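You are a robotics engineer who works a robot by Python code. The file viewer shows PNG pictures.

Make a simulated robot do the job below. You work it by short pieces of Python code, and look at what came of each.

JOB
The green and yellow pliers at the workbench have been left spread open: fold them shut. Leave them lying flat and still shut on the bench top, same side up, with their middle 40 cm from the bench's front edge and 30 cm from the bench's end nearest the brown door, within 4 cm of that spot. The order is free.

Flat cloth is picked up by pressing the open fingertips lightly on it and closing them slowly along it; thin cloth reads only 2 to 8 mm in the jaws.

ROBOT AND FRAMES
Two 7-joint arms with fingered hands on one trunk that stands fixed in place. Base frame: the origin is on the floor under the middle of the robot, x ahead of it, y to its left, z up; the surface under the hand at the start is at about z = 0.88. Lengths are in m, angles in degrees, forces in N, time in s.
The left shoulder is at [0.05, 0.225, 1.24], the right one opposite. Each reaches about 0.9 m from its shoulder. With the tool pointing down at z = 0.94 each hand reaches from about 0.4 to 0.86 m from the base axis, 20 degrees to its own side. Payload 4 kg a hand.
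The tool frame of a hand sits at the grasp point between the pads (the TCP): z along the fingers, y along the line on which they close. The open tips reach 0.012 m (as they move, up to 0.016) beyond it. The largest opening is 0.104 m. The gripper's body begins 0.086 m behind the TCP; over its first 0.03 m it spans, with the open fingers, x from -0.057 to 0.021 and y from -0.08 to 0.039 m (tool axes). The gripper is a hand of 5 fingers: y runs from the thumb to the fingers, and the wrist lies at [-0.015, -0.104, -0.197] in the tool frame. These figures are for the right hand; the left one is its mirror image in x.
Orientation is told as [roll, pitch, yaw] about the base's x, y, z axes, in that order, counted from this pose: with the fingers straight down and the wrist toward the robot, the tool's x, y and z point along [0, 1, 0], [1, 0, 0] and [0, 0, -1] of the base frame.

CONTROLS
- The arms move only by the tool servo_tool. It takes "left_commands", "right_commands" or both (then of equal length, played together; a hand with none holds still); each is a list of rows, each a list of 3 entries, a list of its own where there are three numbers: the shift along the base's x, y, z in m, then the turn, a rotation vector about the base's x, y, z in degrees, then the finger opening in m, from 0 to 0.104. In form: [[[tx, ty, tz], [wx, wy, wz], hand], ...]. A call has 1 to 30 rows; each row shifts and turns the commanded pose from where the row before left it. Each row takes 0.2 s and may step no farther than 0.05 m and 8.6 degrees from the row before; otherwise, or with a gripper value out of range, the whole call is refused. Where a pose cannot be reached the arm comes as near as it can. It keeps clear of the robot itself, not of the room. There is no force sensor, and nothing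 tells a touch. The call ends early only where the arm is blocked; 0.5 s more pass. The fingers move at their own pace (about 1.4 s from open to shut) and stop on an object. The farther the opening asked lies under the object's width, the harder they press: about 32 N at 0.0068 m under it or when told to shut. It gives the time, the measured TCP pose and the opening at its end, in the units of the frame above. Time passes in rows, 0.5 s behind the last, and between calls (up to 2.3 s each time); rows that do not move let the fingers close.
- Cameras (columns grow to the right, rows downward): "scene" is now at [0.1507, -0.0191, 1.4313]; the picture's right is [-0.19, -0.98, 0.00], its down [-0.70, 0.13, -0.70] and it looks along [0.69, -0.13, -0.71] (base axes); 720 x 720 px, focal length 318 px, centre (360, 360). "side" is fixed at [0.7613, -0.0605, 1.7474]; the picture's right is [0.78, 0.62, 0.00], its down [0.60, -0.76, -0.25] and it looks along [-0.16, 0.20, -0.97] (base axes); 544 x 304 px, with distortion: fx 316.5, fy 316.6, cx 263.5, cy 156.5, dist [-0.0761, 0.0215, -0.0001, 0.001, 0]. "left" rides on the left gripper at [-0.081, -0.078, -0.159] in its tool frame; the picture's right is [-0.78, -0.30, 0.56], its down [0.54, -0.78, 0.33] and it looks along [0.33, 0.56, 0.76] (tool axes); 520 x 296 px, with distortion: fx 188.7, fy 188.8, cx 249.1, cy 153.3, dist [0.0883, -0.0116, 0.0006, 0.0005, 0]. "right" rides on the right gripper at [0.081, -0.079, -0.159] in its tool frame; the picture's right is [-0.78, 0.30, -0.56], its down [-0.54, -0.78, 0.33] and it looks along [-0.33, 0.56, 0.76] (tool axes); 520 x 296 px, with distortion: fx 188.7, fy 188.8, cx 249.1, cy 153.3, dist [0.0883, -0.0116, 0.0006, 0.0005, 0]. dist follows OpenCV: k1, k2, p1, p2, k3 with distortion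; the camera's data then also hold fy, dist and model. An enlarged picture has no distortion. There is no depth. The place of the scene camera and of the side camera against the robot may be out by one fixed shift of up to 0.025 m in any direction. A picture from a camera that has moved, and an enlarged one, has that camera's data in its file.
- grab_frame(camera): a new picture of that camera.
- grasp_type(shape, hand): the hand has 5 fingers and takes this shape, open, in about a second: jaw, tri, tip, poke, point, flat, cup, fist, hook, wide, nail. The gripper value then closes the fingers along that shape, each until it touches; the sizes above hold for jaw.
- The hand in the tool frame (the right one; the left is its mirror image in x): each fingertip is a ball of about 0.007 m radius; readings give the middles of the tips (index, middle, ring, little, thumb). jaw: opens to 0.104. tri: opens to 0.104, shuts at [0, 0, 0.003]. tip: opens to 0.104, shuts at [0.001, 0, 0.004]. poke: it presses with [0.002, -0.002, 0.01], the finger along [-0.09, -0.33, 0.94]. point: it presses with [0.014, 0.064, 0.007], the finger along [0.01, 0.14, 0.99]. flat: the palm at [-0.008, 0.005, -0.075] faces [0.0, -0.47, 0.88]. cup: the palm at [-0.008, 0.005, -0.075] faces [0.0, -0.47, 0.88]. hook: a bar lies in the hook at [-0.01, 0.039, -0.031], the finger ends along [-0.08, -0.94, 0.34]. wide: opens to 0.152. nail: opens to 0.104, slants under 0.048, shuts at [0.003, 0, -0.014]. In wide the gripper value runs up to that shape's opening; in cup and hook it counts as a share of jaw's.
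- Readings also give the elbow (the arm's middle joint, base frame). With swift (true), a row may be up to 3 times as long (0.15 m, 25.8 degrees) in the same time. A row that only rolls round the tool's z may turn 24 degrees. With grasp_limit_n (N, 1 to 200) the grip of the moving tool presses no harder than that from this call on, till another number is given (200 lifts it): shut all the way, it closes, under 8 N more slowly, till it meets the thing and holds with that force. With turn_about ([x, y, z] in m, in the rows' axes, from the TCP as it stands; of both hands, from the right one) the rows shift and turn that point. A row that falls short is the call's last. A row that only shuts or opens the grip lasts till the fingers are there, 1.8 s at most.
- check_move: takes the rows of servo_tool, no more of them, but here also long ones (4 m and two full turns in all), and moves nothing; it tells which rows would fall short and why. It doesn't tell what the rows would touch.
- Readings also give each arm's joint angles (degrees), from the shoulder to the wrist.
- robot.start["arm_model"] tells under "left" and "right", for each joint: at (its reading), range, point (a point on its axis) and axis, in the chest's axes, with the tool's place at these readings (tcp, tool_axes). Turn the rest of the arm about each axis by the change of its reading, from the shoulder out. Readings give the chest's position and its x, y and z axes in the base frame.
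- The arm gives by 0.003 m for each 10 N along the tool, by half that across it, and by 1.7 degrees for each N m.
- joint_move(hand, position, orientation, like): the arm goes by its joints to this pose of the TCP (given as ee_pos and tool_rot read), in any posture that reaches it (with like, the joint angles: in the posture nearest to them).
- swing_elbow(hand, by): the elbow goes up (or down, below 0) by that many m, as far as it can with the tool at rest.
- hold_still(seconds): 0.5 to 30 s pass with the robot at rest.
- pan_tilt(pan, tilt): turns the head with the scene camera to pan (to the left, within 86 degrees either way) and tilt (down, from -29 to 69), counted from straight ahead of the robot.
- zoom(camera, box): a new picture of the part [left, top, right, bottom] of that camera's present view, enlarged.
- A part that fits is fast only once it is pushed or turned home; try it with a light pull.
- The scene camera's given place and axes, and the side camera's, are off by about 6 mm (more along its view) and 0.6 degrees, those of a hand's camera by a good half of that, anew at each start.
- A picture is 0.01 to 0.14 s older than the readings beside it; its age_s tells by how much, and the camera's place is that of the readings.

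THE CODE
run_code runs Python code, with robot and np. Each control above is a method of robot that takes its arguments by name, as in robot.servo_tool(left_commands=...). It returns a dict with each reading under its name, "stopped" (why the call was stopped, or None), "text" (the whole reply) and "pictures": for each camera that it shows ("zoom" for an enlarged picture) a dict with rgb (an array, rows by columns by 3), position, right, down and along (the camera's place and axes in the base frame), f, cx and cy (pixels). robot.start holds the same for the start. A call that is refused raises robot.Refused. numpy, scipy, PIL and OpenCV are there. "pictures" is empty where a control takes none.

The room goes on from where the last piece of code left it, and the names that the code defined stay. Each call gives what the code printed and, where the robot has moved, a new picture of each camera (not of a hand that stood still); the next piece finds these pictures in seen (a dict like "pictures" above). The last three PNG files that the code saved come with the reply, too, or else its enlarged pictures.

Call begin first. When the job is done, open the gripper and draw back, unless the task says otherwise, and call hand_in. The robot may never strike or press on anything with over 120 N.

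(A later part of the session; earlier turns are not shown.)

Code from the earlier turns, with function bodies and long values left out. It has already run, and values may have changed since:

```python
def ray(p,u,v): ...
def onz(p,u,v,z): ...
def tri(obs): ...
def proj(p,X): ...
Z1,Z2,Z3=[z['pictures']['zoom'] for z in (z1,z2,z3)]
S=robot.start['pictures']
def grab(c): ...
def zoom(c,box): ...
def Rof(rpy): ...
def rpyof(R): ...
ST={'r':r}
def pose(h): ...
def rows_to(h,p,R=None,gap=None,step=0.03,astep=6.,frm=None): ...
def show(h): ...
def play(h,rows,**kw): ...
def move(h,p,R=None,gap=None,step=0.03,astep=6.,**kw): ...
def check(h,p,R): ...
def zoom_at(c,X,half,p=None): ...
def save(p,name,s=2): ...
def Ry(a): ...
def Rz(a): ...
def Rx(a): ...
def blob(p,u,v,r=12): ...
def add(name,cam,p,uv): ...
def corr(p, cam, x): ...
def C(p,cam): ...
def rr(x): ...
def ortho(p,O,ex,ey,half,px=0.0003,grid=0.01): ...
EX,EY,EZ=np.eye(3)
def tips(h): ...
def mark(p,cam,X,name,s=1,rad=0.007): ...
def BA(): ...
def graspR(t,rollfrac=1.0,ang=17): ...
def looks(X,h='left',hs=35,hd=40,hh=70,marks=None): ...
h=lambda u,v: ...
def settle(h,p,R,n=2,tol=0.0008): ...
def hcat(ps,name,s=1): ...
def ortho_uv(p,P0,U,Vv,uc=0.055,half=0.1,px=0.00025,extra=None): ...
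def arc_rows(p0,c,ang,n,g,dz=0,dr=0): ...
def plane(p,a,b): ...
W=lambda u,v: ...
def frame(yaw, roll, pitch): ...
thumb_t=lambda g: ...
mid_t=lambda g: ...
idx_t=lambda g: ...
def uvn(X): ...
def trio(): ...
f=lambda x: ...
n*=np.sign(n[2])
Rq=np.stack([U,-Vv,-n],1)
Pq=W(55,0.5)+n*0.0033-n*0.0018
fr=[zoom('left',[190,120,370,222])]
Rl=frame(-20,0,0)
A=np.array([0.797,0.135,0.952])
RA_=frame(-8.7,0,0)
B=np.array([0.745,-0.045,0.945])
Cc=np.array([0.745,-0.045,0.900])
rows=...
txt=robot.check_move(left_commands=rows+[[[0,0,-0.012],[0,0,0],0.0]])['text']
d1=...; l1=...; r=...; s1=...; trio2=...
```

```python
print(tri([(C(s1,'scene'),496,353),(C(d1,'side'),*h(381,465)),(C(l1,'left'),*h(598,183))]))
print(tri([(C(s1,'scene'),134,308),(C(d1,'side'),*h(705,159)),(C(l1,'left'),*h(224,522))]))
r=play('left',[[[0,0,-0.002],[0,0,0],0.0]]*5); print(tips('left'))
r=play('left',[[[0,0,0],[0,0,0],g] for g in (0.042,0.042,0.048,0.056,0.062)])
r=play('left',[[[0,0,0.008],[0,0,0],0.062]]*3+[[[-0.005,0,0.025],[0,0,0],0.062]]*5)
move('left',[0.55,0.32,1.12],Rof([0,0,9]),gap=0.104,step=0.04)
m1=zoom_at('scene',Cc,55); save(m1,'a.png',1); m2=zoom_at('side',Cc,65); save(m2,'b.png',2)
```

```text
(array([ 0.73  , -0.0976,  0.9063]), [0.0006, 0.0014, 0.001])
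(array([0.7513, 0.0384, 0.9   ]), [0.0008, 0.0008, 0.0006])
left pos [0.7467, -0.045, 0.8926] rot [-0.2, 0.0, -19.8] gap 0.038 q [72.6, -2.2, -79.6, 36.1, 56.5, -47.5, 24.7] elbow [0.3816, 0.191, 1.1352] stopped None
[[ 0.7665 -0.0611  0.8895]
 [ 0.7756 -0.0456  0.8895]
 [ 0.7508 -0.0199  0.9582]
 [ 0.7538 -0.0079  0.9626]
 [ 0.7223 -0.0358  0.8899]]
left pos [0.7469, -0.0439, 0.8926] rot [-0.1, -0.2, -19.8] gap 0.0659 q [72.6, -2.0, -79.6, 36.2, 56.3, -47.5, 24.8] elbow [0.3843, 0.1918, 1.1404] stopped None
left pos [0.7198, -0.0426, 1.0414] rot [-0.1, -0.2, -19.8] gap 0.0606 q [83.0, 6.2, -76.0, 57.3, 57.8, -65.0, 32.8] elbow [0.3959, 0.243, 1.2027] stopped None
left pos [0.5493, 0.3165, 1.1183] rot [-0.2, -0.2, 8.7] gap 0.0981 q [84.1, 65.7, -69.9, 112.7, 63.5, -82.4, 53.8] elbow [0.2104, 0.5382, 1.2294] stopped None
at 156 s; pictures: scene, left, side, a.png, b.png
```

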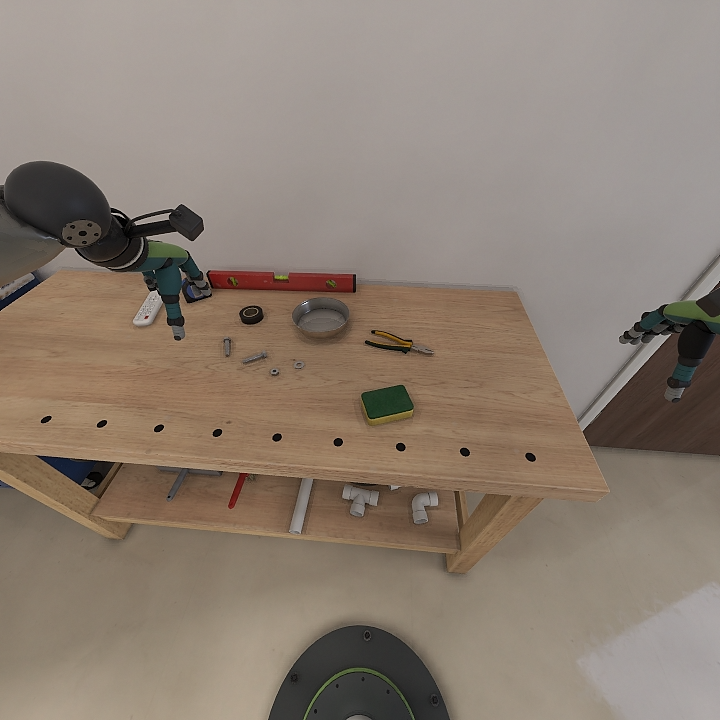

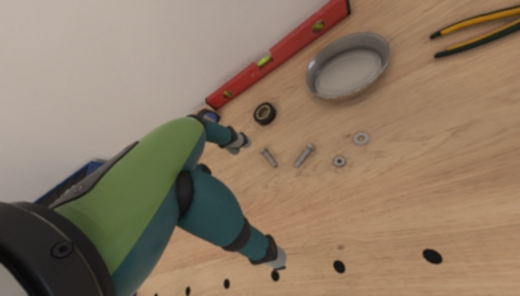

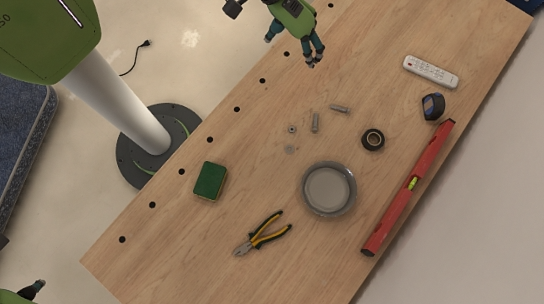

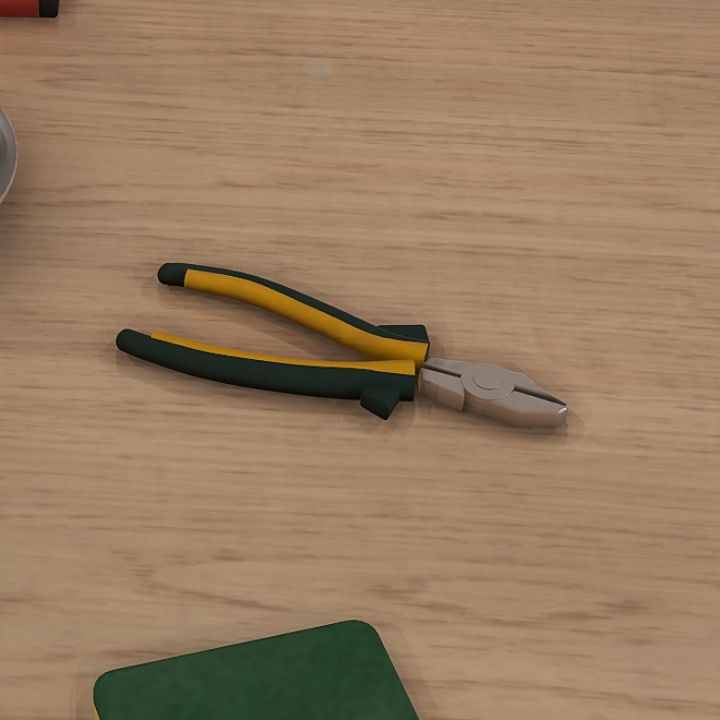

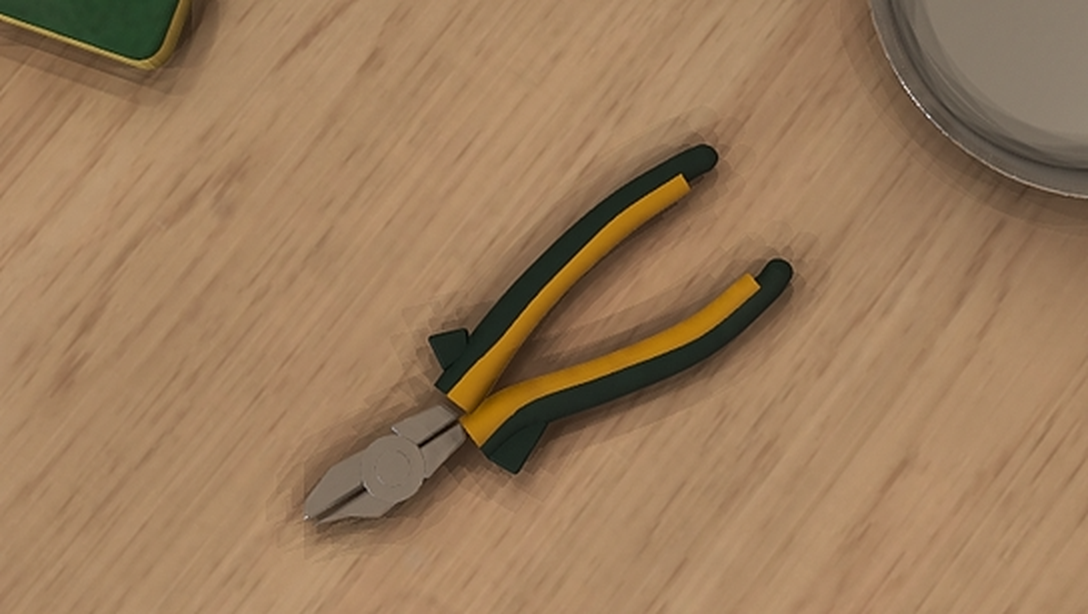

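```python
e1=zoom('scene',[500,410,620,530]); save(e1,'a.png',1)
e2=zoom('side',[50,215,190,304]); save(e2,'b.png',2)
e3=zoom('right',[40,170,260,295]); save(e3,'c.png',2)
SC=grab('scene'); SD=grab('side'); RB=grab('right')
```

```text
at 156 s; pictures: a.png, b.png, c.png
```

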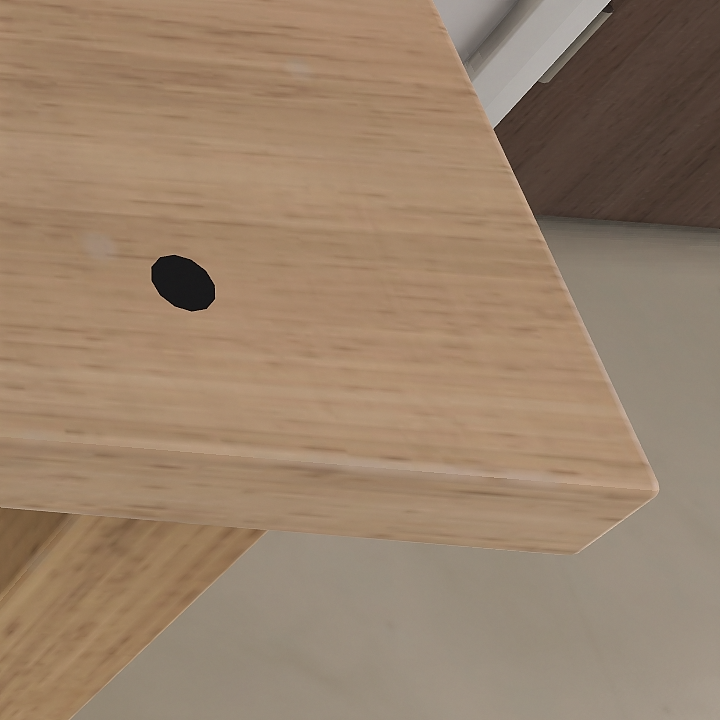

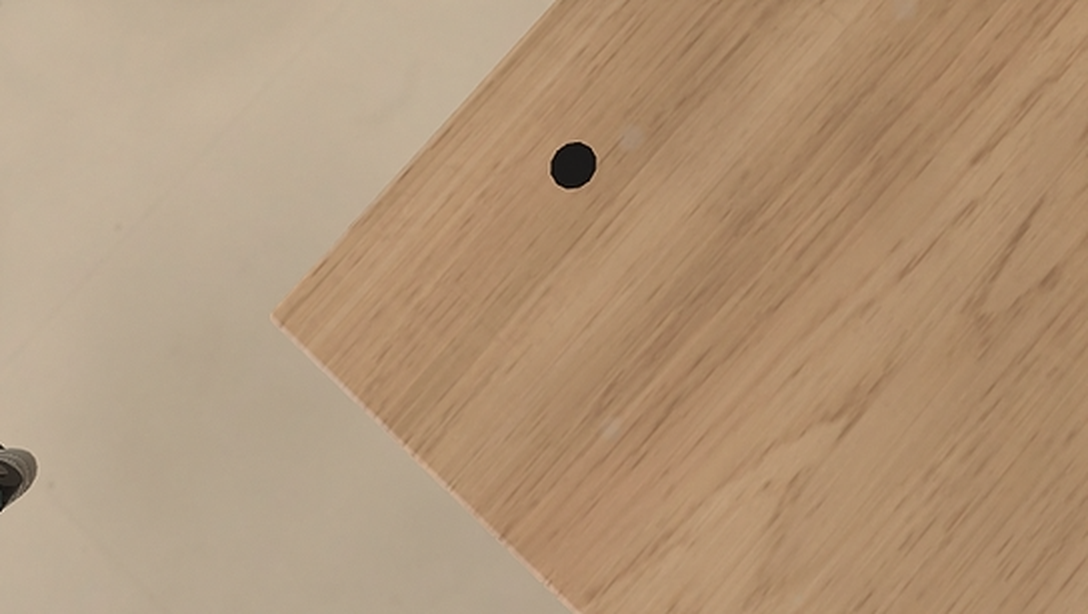

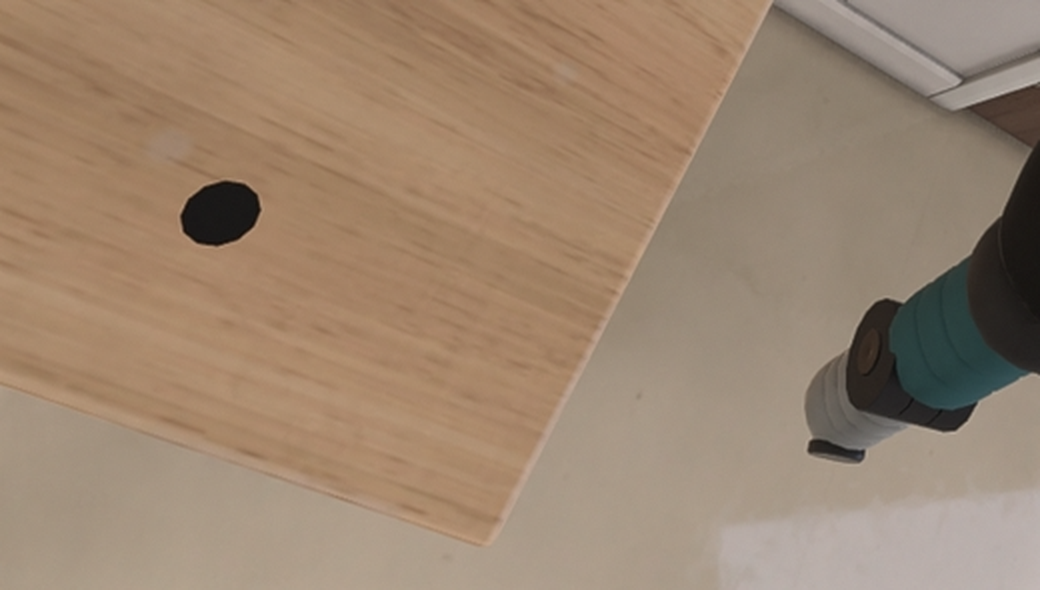

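```python
ZT=0.879
print('corner',onz(C(e1,'scene'),660,492,ZT-0.002),onz(C(e2,'side'),*h(269,316),ZT-0.002),onz(C(e3,'right'),*h(490,548),ZT-0.002))
print(tri([(C(e1,'scene'),660,492),(C(e2,'side'),*h(269,316)),(C(e3,'right'),*h(490,548))]))
print('hole',tri([(C(e1,'scene'),183,283),(C(e2,'side'),*h(573,165)),(C(e3,'right'),*h(220,213))]))
print('end',onz(C(e1,'scene'),432,0,ZT),onz(C(e2,'side'),*h(577,613),ZT),onz(C(e3,'right'),*h(774,2),ZT),onz(C(SC,'scene'),516,291,ZT),onz(C(RB,'right'),262,66,ZT))
print('front',onz(C(e1,'scene'),0,441,ZT),onz(C(e2,'side'),*h(556,0),ZT),onz(C(e3,'right'),*h(0,385),ZT))
piv=tri([(C(m1,'scene'),488,378),(C(m2,'side'),*h(392,467))]); tL=tri([(C(m1,'scene'),129,341),(C(m2,'side'),*h(704,159))]); tR=tri([(C(m1,'scene'),170,273),(C(m2,'side'),*h(777,272))]); nose=tri([(C(m1,'scene'),567,408),(C(m2,'side'),*h(309,520))])
print(piv,tL,tR,nose,np.linalg.norm(tL[0]-tR[0]))
```

```text
corner [ 0.4071 -0.4051  0.877 ] [ 0.4084 -0.4009  0.877 ] [ 0.4101 -0.4031  0.877 ]
(array([ 0.4083, -0.4032,  0.8764]), [0.0023, 0.002, 0.0017])
hole (array([ 0.4629, -0.2846,  0.8787]), [0.002, 0.0016, 0.0015])
end [ 0.579  -0.4052  0.879 ] [ 0.5837 -0.4011  0.879 ] [ 0.6154 -0.4048  0.879 ] [ 1.03   -0.4067  0.879 ] [ 1.0326 -0.4079  0.879 ]
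front [ 0.4061 -0.2179  0.879 ] [ 0.4099 -0.24    0.879 ] [ 0.4103 -0.2689  0.879 ]
(array([ 0.7327, -0.0966,  0.8916]), [0.0011, 0.0011]) (array([0.751 , 0.0399, 0.8839]), [0.0008, 0.0008]) (array([0.791 , 0.026 , 0.8858]), [0.0008, 0.0008]) (array([ 0.7223, -0.1254,  0.8882]), [0.0015, 0.0015]) 0.042397111162272204
at 156 s; pictures: none, as the robot has not moved
```

```python
TGT=np.array([0.809,-0.104])
r=robot.grasp_type(shape='tri',hand='right'); ST['r']=r
P0=np.array([0.7327,-0.0966,0.886]); U=np.array([0.771,0.033,0.886])-P0; U/=np.linalg.norm(U); n=EZ.copy(); Vv=np.cross(n,U)
yaw=np.degrees(np.arctan2(U[1],U[0]))-90
Rr=frame(yaw,0,0); Pr=W(56,0); Pr[2]=0.8897; print(yaw,Pr)
print(check('right',[0.804,-0.103,0.891],frame(-5,0,0)).split('\n')[0], check('right',Pr,Rr).split('\n')[0])
move('right',[0.70,-0.12,1.02],Rr,gap=0.06,step=0.04)
move('right',Pr+[0,0,0.04],Rr,step=0.025); settle('right',Pr+[0,0,0.04],Rr,2,tol=0.001)
print(uvn(tips('right')))
s1,d1,l1=trio2(Pr,'right'); mark(l1,'right',np.vstack([piv[0],tL[0],tR[0],tips('right')[[0,1,4]]]),'a.png',2,0.004)
```

```text
-16.463711135084637 [ 0.7486 -0.0429  0.8897]
every row is in reach every row is in reach
right pos [0.7019, -0.1178, 1.0192] rot [0.1, -0.2, -16.6] gap 0.0584 q [70.4, 19.8, -61.3, 75.6, 32.9, -87.7, 60.6] elbow [0.3702, -0.325, 1.136] stopped None
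right pos [0.7493, -0.0436, 0.9288] rot [-0.1, 0.1, -16.5] gap 0.0584 q [68.8, 3.2, -64.4, 48.5, 26.8, -72.9, 60.2] elbow [0.3804, -0.2283, 1.1183] stopped None
right pos [0.7486, -0.0442, 0.9309] rot [-0.1, 0.2, -16.5] gap 0.0584 q [68.9, 3.2, -64.4, 48.5, 26.8, -73.0, 60.2] elbow [0.3804, -0.2275, 1.1227] stopped None
right pos [0.7481, -0.0432, 0.9302] rot [0.1, -0.2, -16.6] gap 0.0584 q [68.7, 3.3, -64.5, 48.9, 26.4, -72.8, 60.7] elbow [0.3803, -0.2277, 1.1203] stopped None
right pos [0.7481, -0.0431, 0.9301] rot [0.1, -0.2, -16.6] gap 0.0584 q [68.7, 3.3, -64.5, 48.9, 26.4, -72.8, 60.7] elbow [0.3803, -0.2277, 1.1203] stopped None
[[ 64.6 -35.9  40.5]
 [ 47.4 -36.9  40.7]
 [ 30.8   7.6  98.9]
 [ 18.6   8.5 105.3]
 [ 55.8  38.6  40.7]]
at 163 s; pictures: scene, right, side, b.png, c.png, a.png
```

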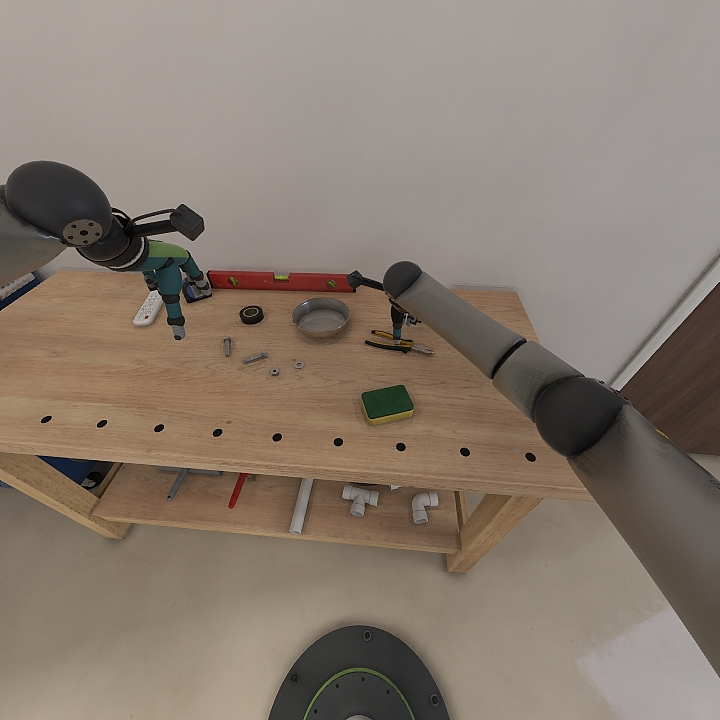

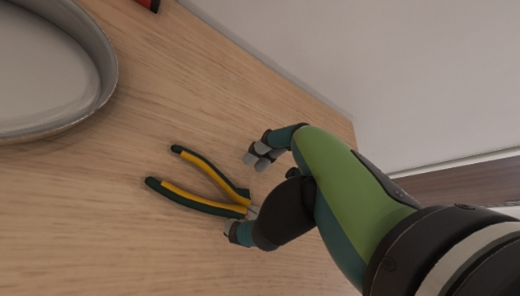

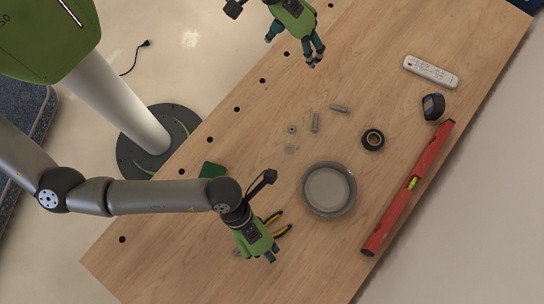

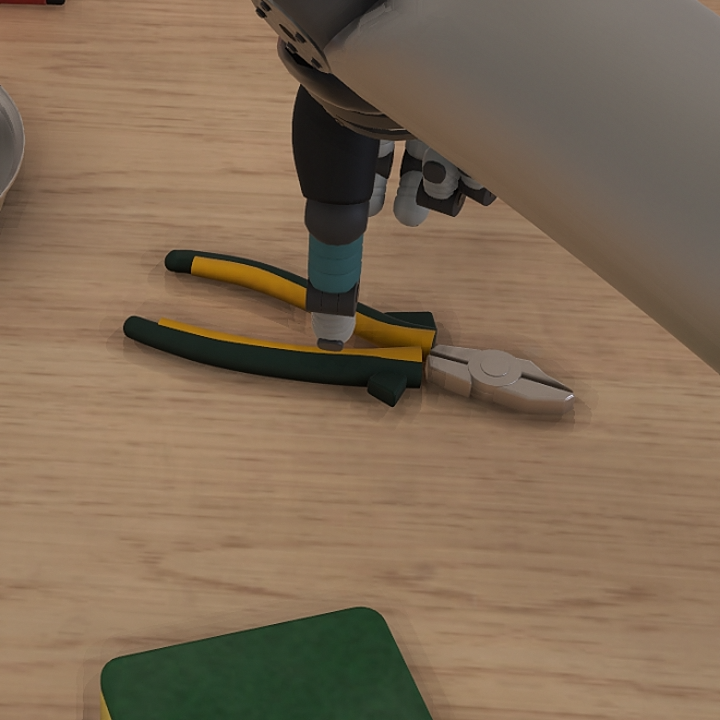

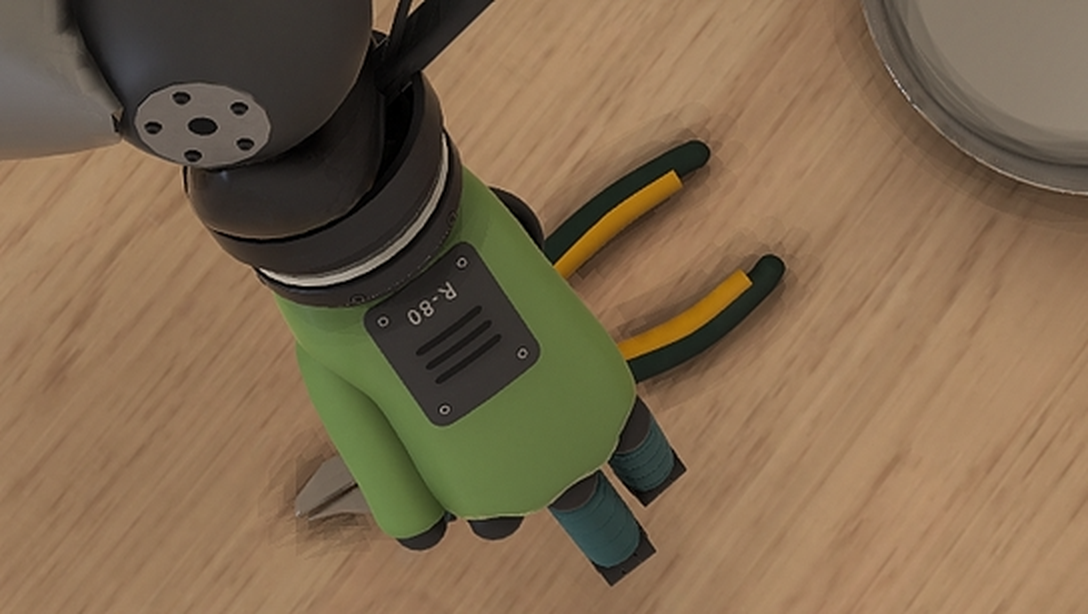

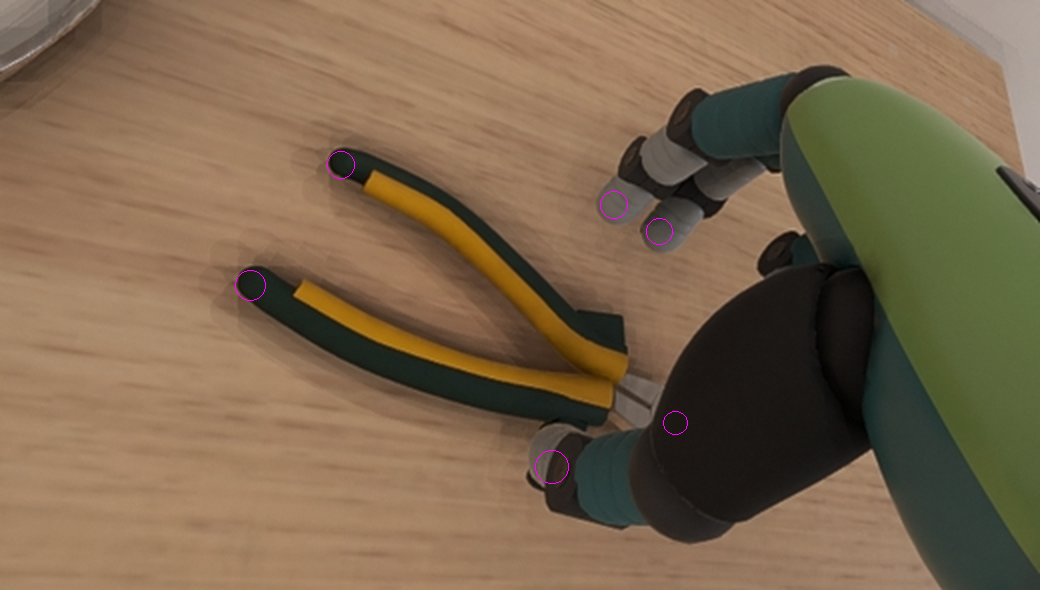

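```python
r=play('right',[[[0,0,-0.006],[0,0,0],0.06]]*6); r=robot.hold_still(seconds=0.5); ST['r']=r; show('right')
p,_=pose('right'); d=Pr-p
r=play('right',[[(d/3).tolist(),[0,0,0],0.06]]*3); r=robot.hold_still(seconds=0.5); ST['r']=r; show('right')
print(uvn(tips('right')))
la=zoom('right',[130,105,330,265])
r=play('right',[[[0,0,0],[0,0,0],g] for g in (0.052,0.046,0.0,0.0,0.0)],grasp_limit_n=15)
print(uvn(tips('right')))
s1,d1,l1=trio2(Pr,'right')
```

```text
right pos [0.748, -0.0418, 0.8928] rot [0.1, -0.2, -16.6] gap 0.0584 q [66.2, 1.9, -65.1, 45.3, 24.6, -68.7, 61.4] elbow [0.3735, -0.219, 1.106] stopped None
right pos [0.7481, -0.0417, 0.8933] rot [0.1, -0.2, -16.6] gap 0.0584 q [66.2, 1.9, -65.1, 45.3, 24.6, -68.7, 61.4] elbow [0.3735, -0.219, 1.106] stopped None
right pos [0.7495, -0.0433, 0.8921] rot [0.3, -0.3, -16.4] gap 0.0586 q [66.1, 1.8, -64.9, 44.9, 24.6, -68.2, 61.2] elbow [0.3739, -0.2166, 1.1048] stopped None
right pos [0.7498, -0.0432, 0.8923] rot [0.3, -0.5, -16.5] gap 0.0595 q [66.1, 1.9, -65.0, 45.0, 24.4, -68.2, 61.4] elbow [0.3739, -0.2166, 1.1048] stopped None
[[ 65.1 -37.6   3. ]
 [ 47.5 -38.7   2.5]
 [ 31.    6.2  61. ]
 [ 18.7   7.1  67.3]
 [ 56.1  36.9   2.7]]
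right pos [0.7498, -0.0438, 0.8924] rot [0.3, -0.4, -16.5] gap 0.0382 q [66.2, 1.9, -64.9, 44.9, 24.5, -68.3, 61.3] elbow [0.3739, -0.2166, 1.1048] stopped None
[[ 64.9 -29.3   2.4]
 [ 47.3 -25.4   2.9]
 [ 30.8   4.2  70.1]
 [ 19.2   6.6  76.7]
 [ 54.9  23.1   4.6]]
at 168 s; pictures: scene, right, side, b.png, c.png, a.png
```

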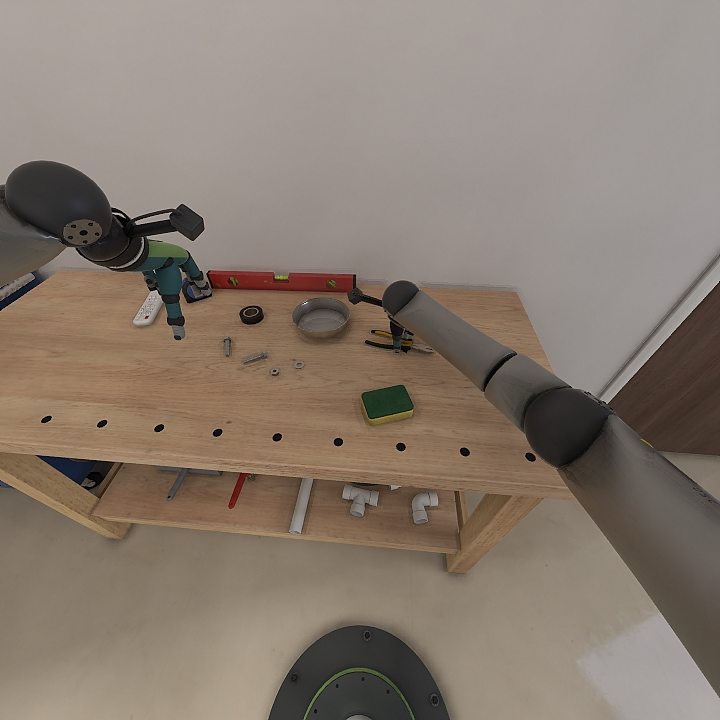

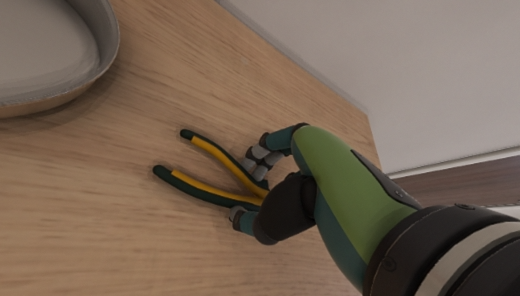

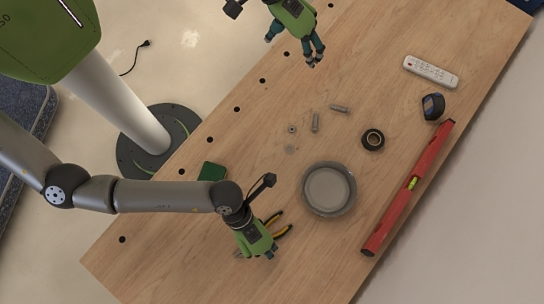

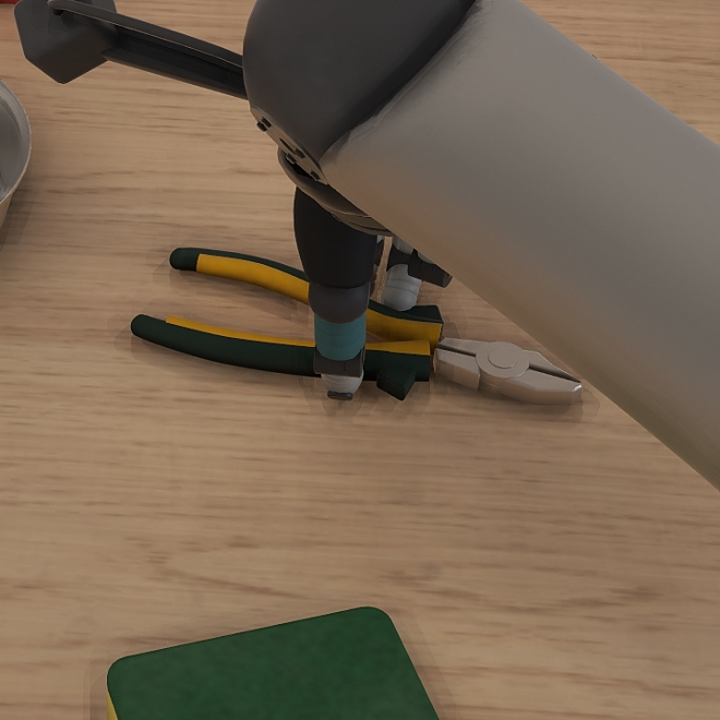

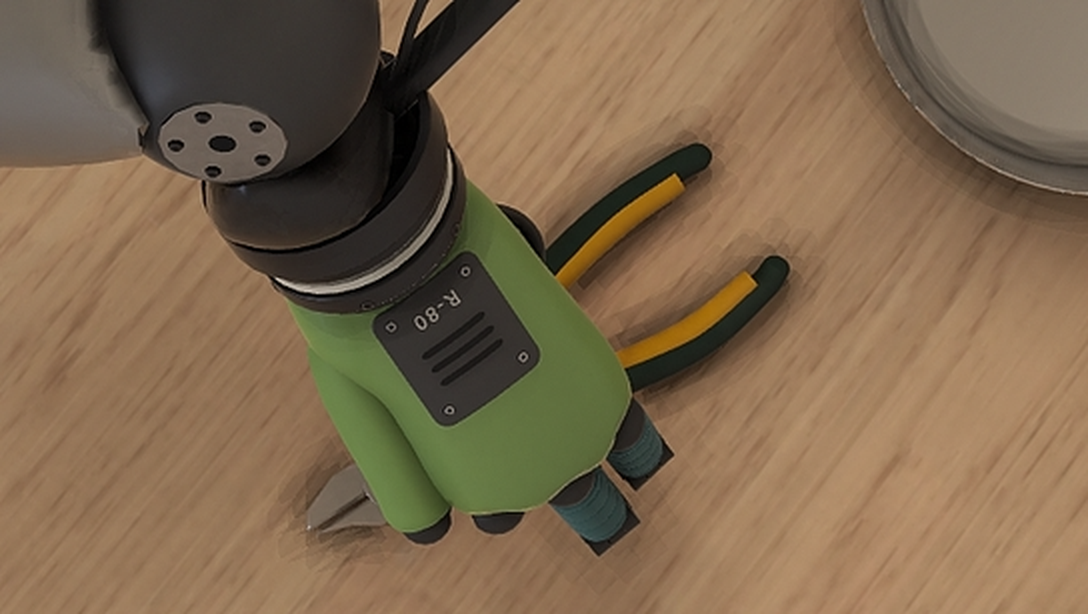

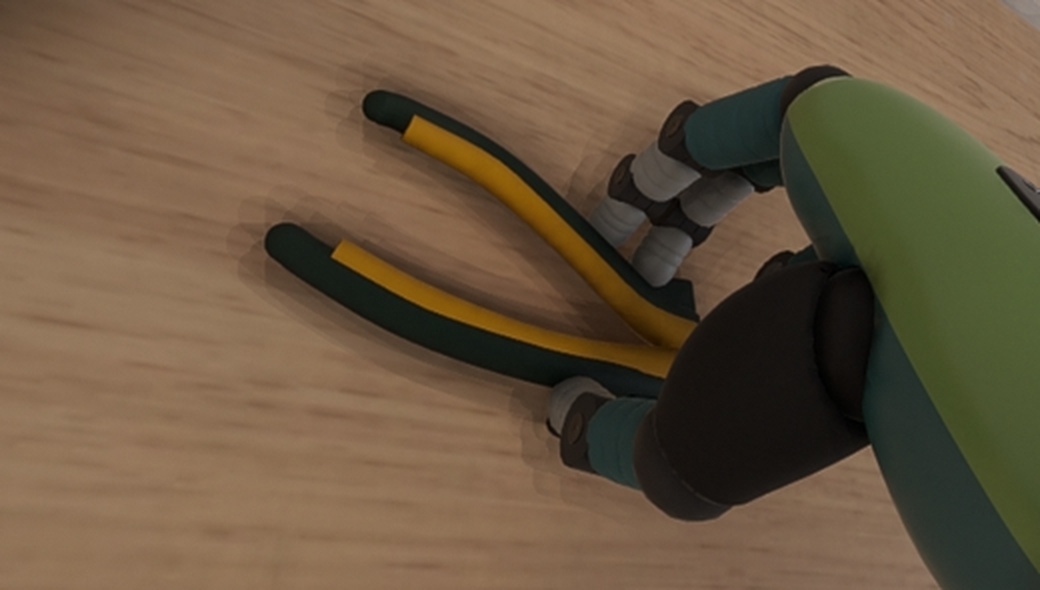

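```python
r=play('right',[[[0,0,0.002],[0,0,0],0.0]]*2,grasp_limit_n=10)
p,_=pose('right'); d=np.array([0.805-p[0],-0.103-p[1],0])
r=play('right',[[(d/12).tolist(),[0,0,11/12],0.0]]*12)
print(r['right_fingertips']); print(tips('right'))
s1,d1,l1=trio2(np.r_[TGT,0.886],'right')
```

```text
right pos [0.7486, -0.0436, 0.8933] rot [-0.1, -0.4, -16.5] gap 0.0378 q [66.2, 2.0, -64.9, 45.2, 24.5, -68.6, 61.2] elbow [0.3741, -0.2181, 1.1063] stopped None
right pos [0.8049, -0.1024, 0.8958] rot [-0.2, -0.2, -5.5] gap 0.0343 q [72.2, -1.1, -61.4, 21.2, 37.5, -50.5, 33.2] elbow [0.3869, -0.2009, 1.1376] stopped None
[[0.0088, 0.0264, 0.0043], [-0.009, 0.0221, 0.0031], [-0.0251, -0.0052, -0.0619], [-0.037, -0.007, -0.0681], [0.0005, -0.0246, 0.0031]]
[[ 0.832  -0.0962  0.8916]
 [ 0.826  -0.1135  0.8928]
 [ 0.7971 -0.1267  0.9578]
 [ 0.7942 -0.1383  0.964 ]
 [ 0.7805 -0.0996  0.8926]]
at 172 s; pictures: scene, right, side, b.png, c.png, a.png
```

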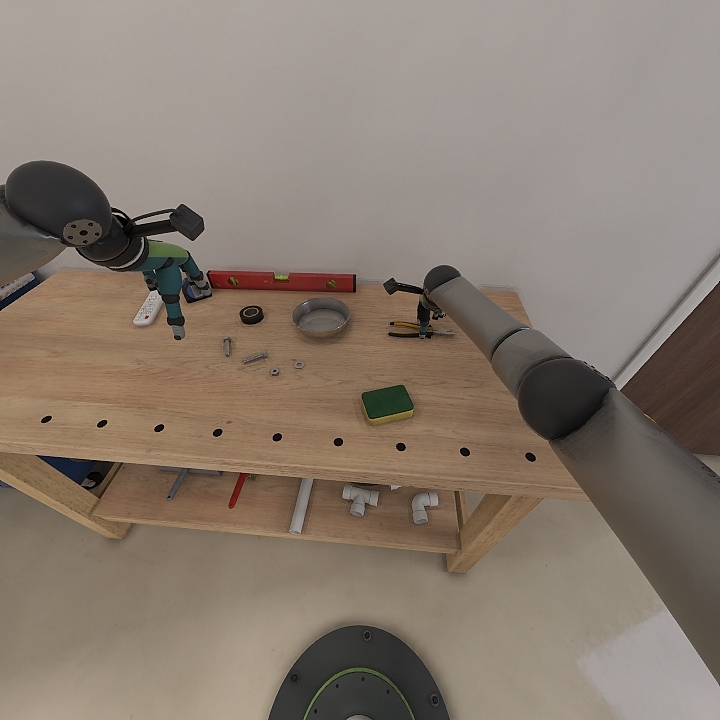

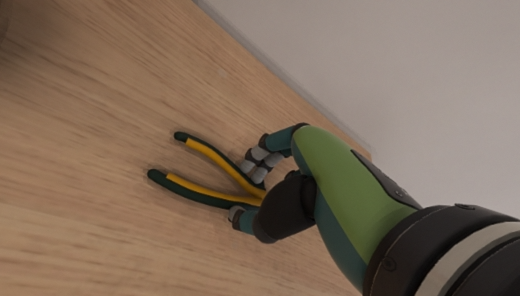

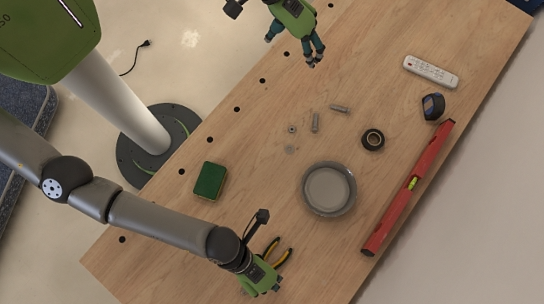

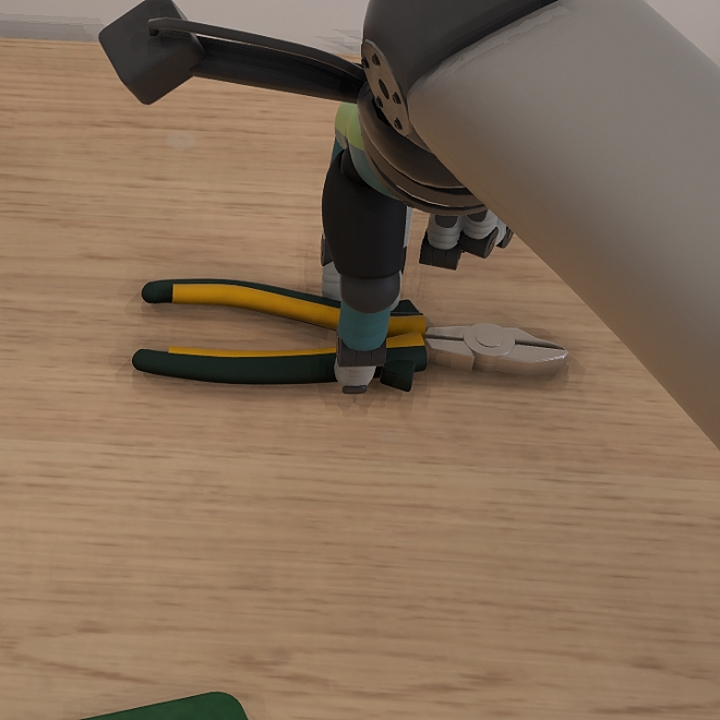

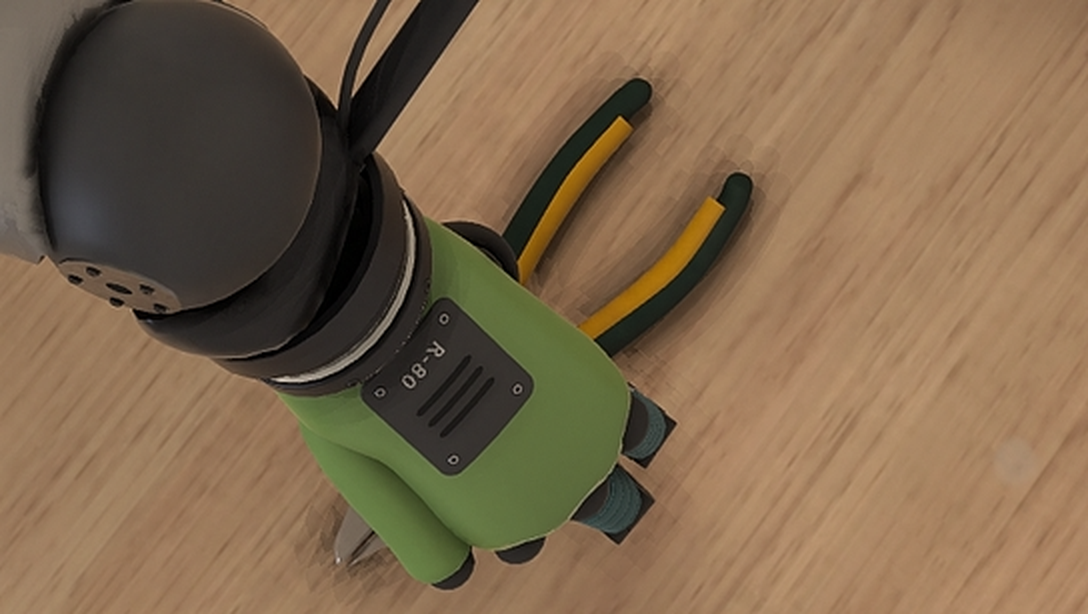

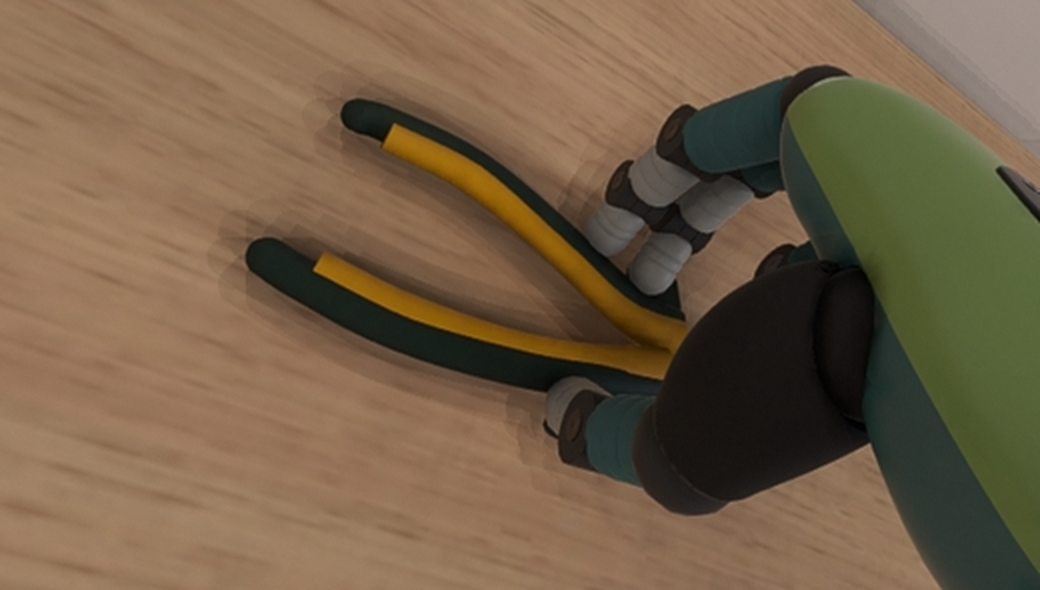

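```python
r=play('right',[[[0,0,-0.0015],[0,0,0],0.0]]+[[[0,0,0],[0,0,0],g] for g in (0.038,0.038,0.042,0.048,0.056,0.064)])
r=play('right',[[[0,0,0.008],[0,0,0],0.064]]*3+[[[-0.008,0,0.02],[0,0,0],0.064]]*4)
move('right',[0.72,-0.25,1.02],Rof([0,0,10]),step=0.03)
XT=np.r_[TGT,0.886]
m1=zoom_at('scene',XT,45); save(m1,'a.png',1); m2=zoom_at('side',XT,60); save(m2,'b.png',2); m3=zoom_at('right',XT,90); save(m3,'c.png',2)
```

```text
right pos [0.8041, -0.1021, 0.8913] rot [-0.3, -0.2, -5.5] gap 0.0623 q [72.2, -1.7, -61.4, 19.8, 37.5, -49.7, 32.9] elbow [0.385, -0.1982, 1.1435] stopped None
right pos [0.7736, -0.1043, 0.9955] rot [-0.3, -0.3, -5.6] gap 0.0625 q [73.7, 11.4, -61.6, 51.8, 37.3, -70.2, 42.1] elbow [0.3855, -0.2794, 1.1518] stopped None
right pos [0.7196, -0.2502, 1.0211] rot [0.0, 0.1, 10.1] gap 0.0625 q [68.4, 35.8, -54.5, 72.1, 54.8, -69.5, 18.1] elbow [0.3281, -0.4157, 1.1424] stopped None
at 178 s; pictures: scene, right, side, a.png, b.png, c.png
```

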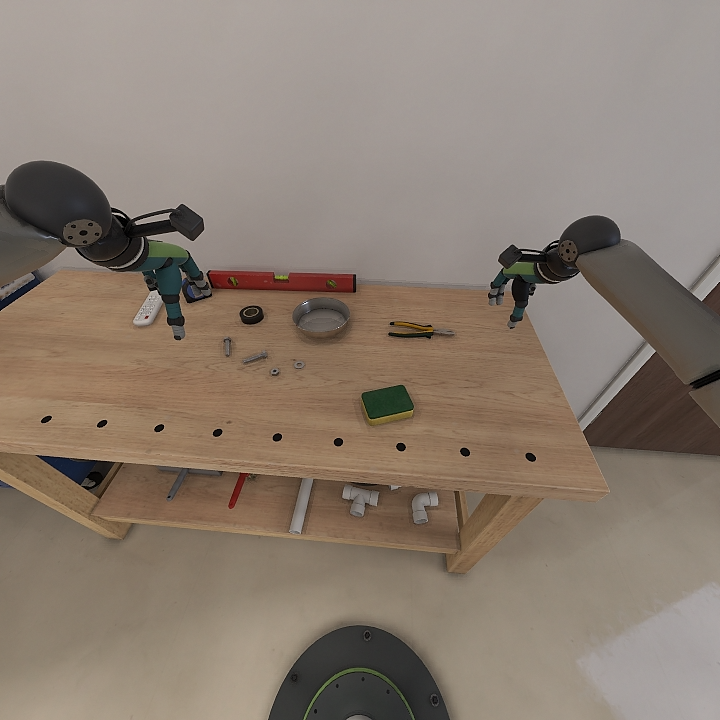

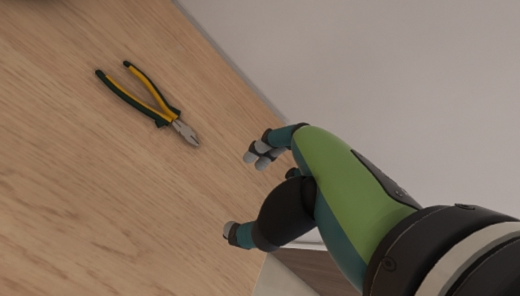

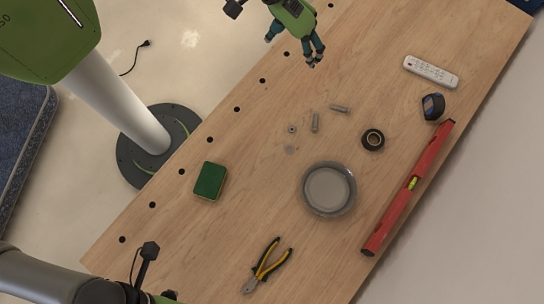

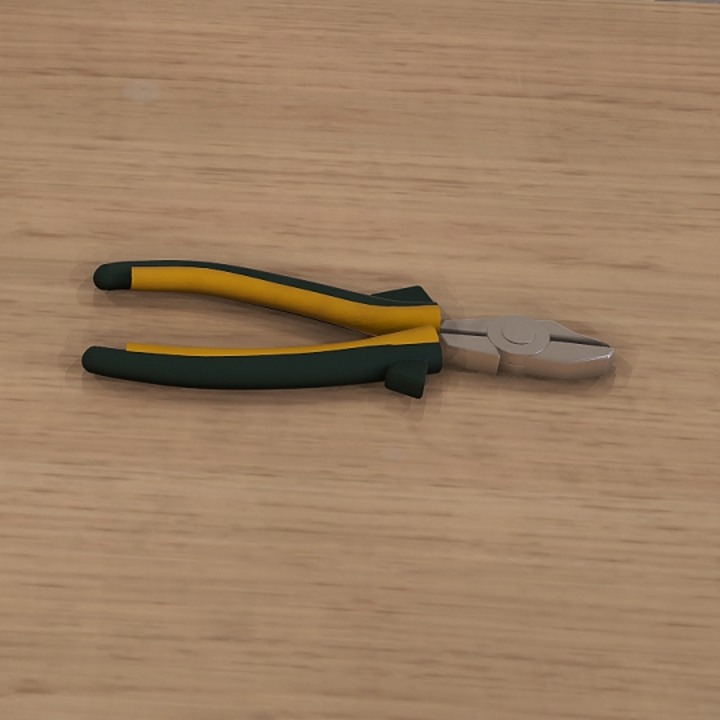

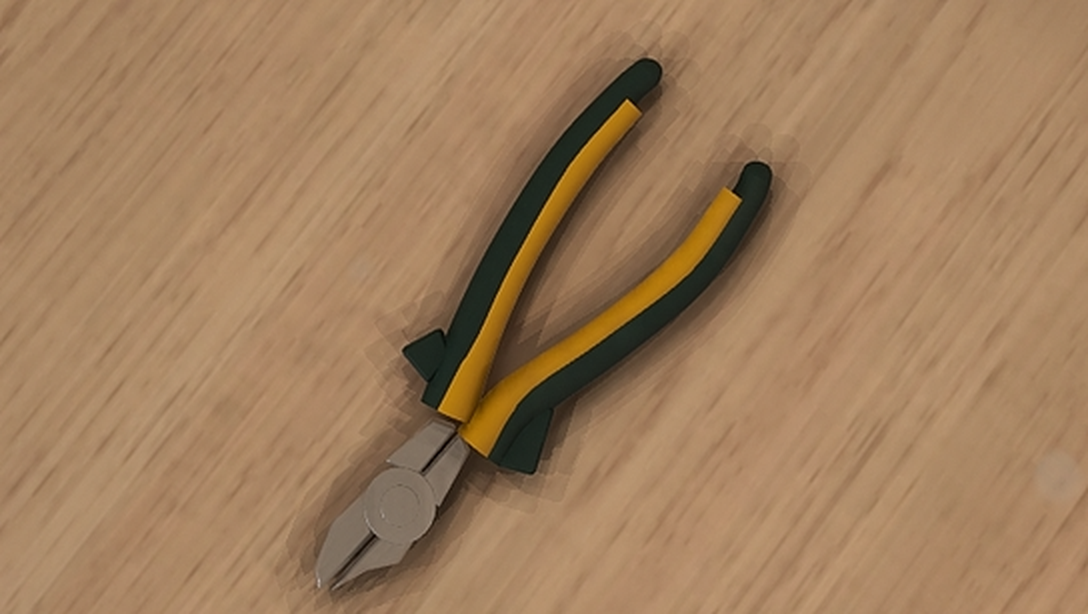

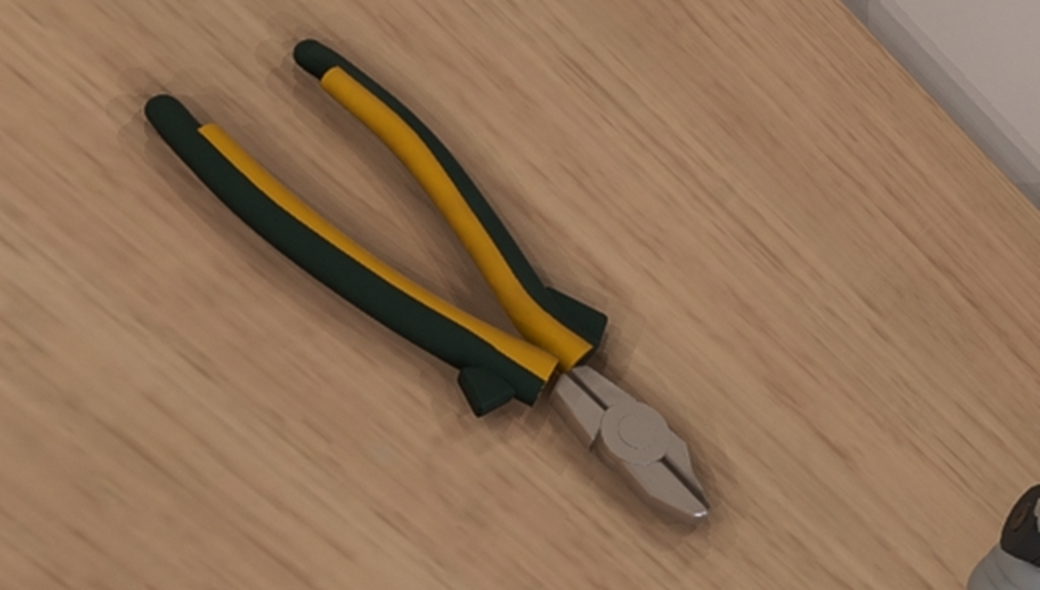

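```python
piv=tri([(C(m1,'scene'),518,332),(C(m2,'side'),*h(399,505)),(C(m3,'right'),*h(638,432))])
tL=tri([(C(m1,'scene'),96,360),(C(m2,'side'),*h(647,73)),(C(m3,'right'),*h(162,112))])
tR=tri([(C(m1,'scene'),107,276),(C(m2,'side'),*h(757,176)),(C(m3,'right'),*h(309,54))])
nose=tri([(C(m1,'scene'),613,350),(C(m2,'side'),*h(324,588)),(C(m3,'right'),*h(706,513))])
print(piv,tL,tR,nose); mid=(nose[0]+(tL[0]+tR[0])/2)/2+[0,0.002,0]
print('tip spread',np.linalg.norm(tL[0]-tR[0]),'middle',mid,'from front',mid[0]-0.409,'from end',mid[1]+0.404)
move('right',[0.53,-0.25,1.09],Rof([0,0,9]),gap=0.104,step=0.04)
robot.grasp_type(shape='jaw',hand='right'); r=robot.grasp_type(shape='jaw',hand='left'); ST['r']=r
r=robot.hold_still(seconds=2); print(r['left_finger_gap'],r['right_finger_gap'])
F=grab('side'); hcat([S['side'],F],'a.png',1.5)
m4=zoom_at('side',XT,60); save(m4,'b.png',2); print('change',np.abs(m4['rgb'].astype(float)-m2['rgb']).mean())
m5=zoom('side',[280,130,390,240]); hcat([Z2,m5],'c.png',1.4)
```

```text
(array([ 0.8043, -0.1558,  0.8912]), [0.0004, 0.0017, 0.0013]) (array([ 0.7872, -0.0186,  0.8841]), [0.0006, 0.0011, 0.0006]) (array([ 0.8301, -0.0217,  0.8849]), [0.0005, 0.0012, 0.0007]) (array([ 0.8011, -0.1861,  0.8882]), [0.0011, 0.0016, 0.0006])
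tip spread 0.04308288590182118 middle [ 0.8049 -0.1011  0.8864] from front 0.3958829549552995 from end 0.3028908755243865
right pos [0.5282, -0.2491, 1.0887] rot [0.2, -0.2, 8.9] gap 0.1036 q [62.4, 58.3, -47.8, 118.0, 60.4, -84.6, 40.8] elbow [0.2297, -0.5149, 1.1588] stopped None
0.0983 0.1038
change 1.177370744714824
at 183 s; pictures: scene, right, side, a.png, b.png, c.png
```

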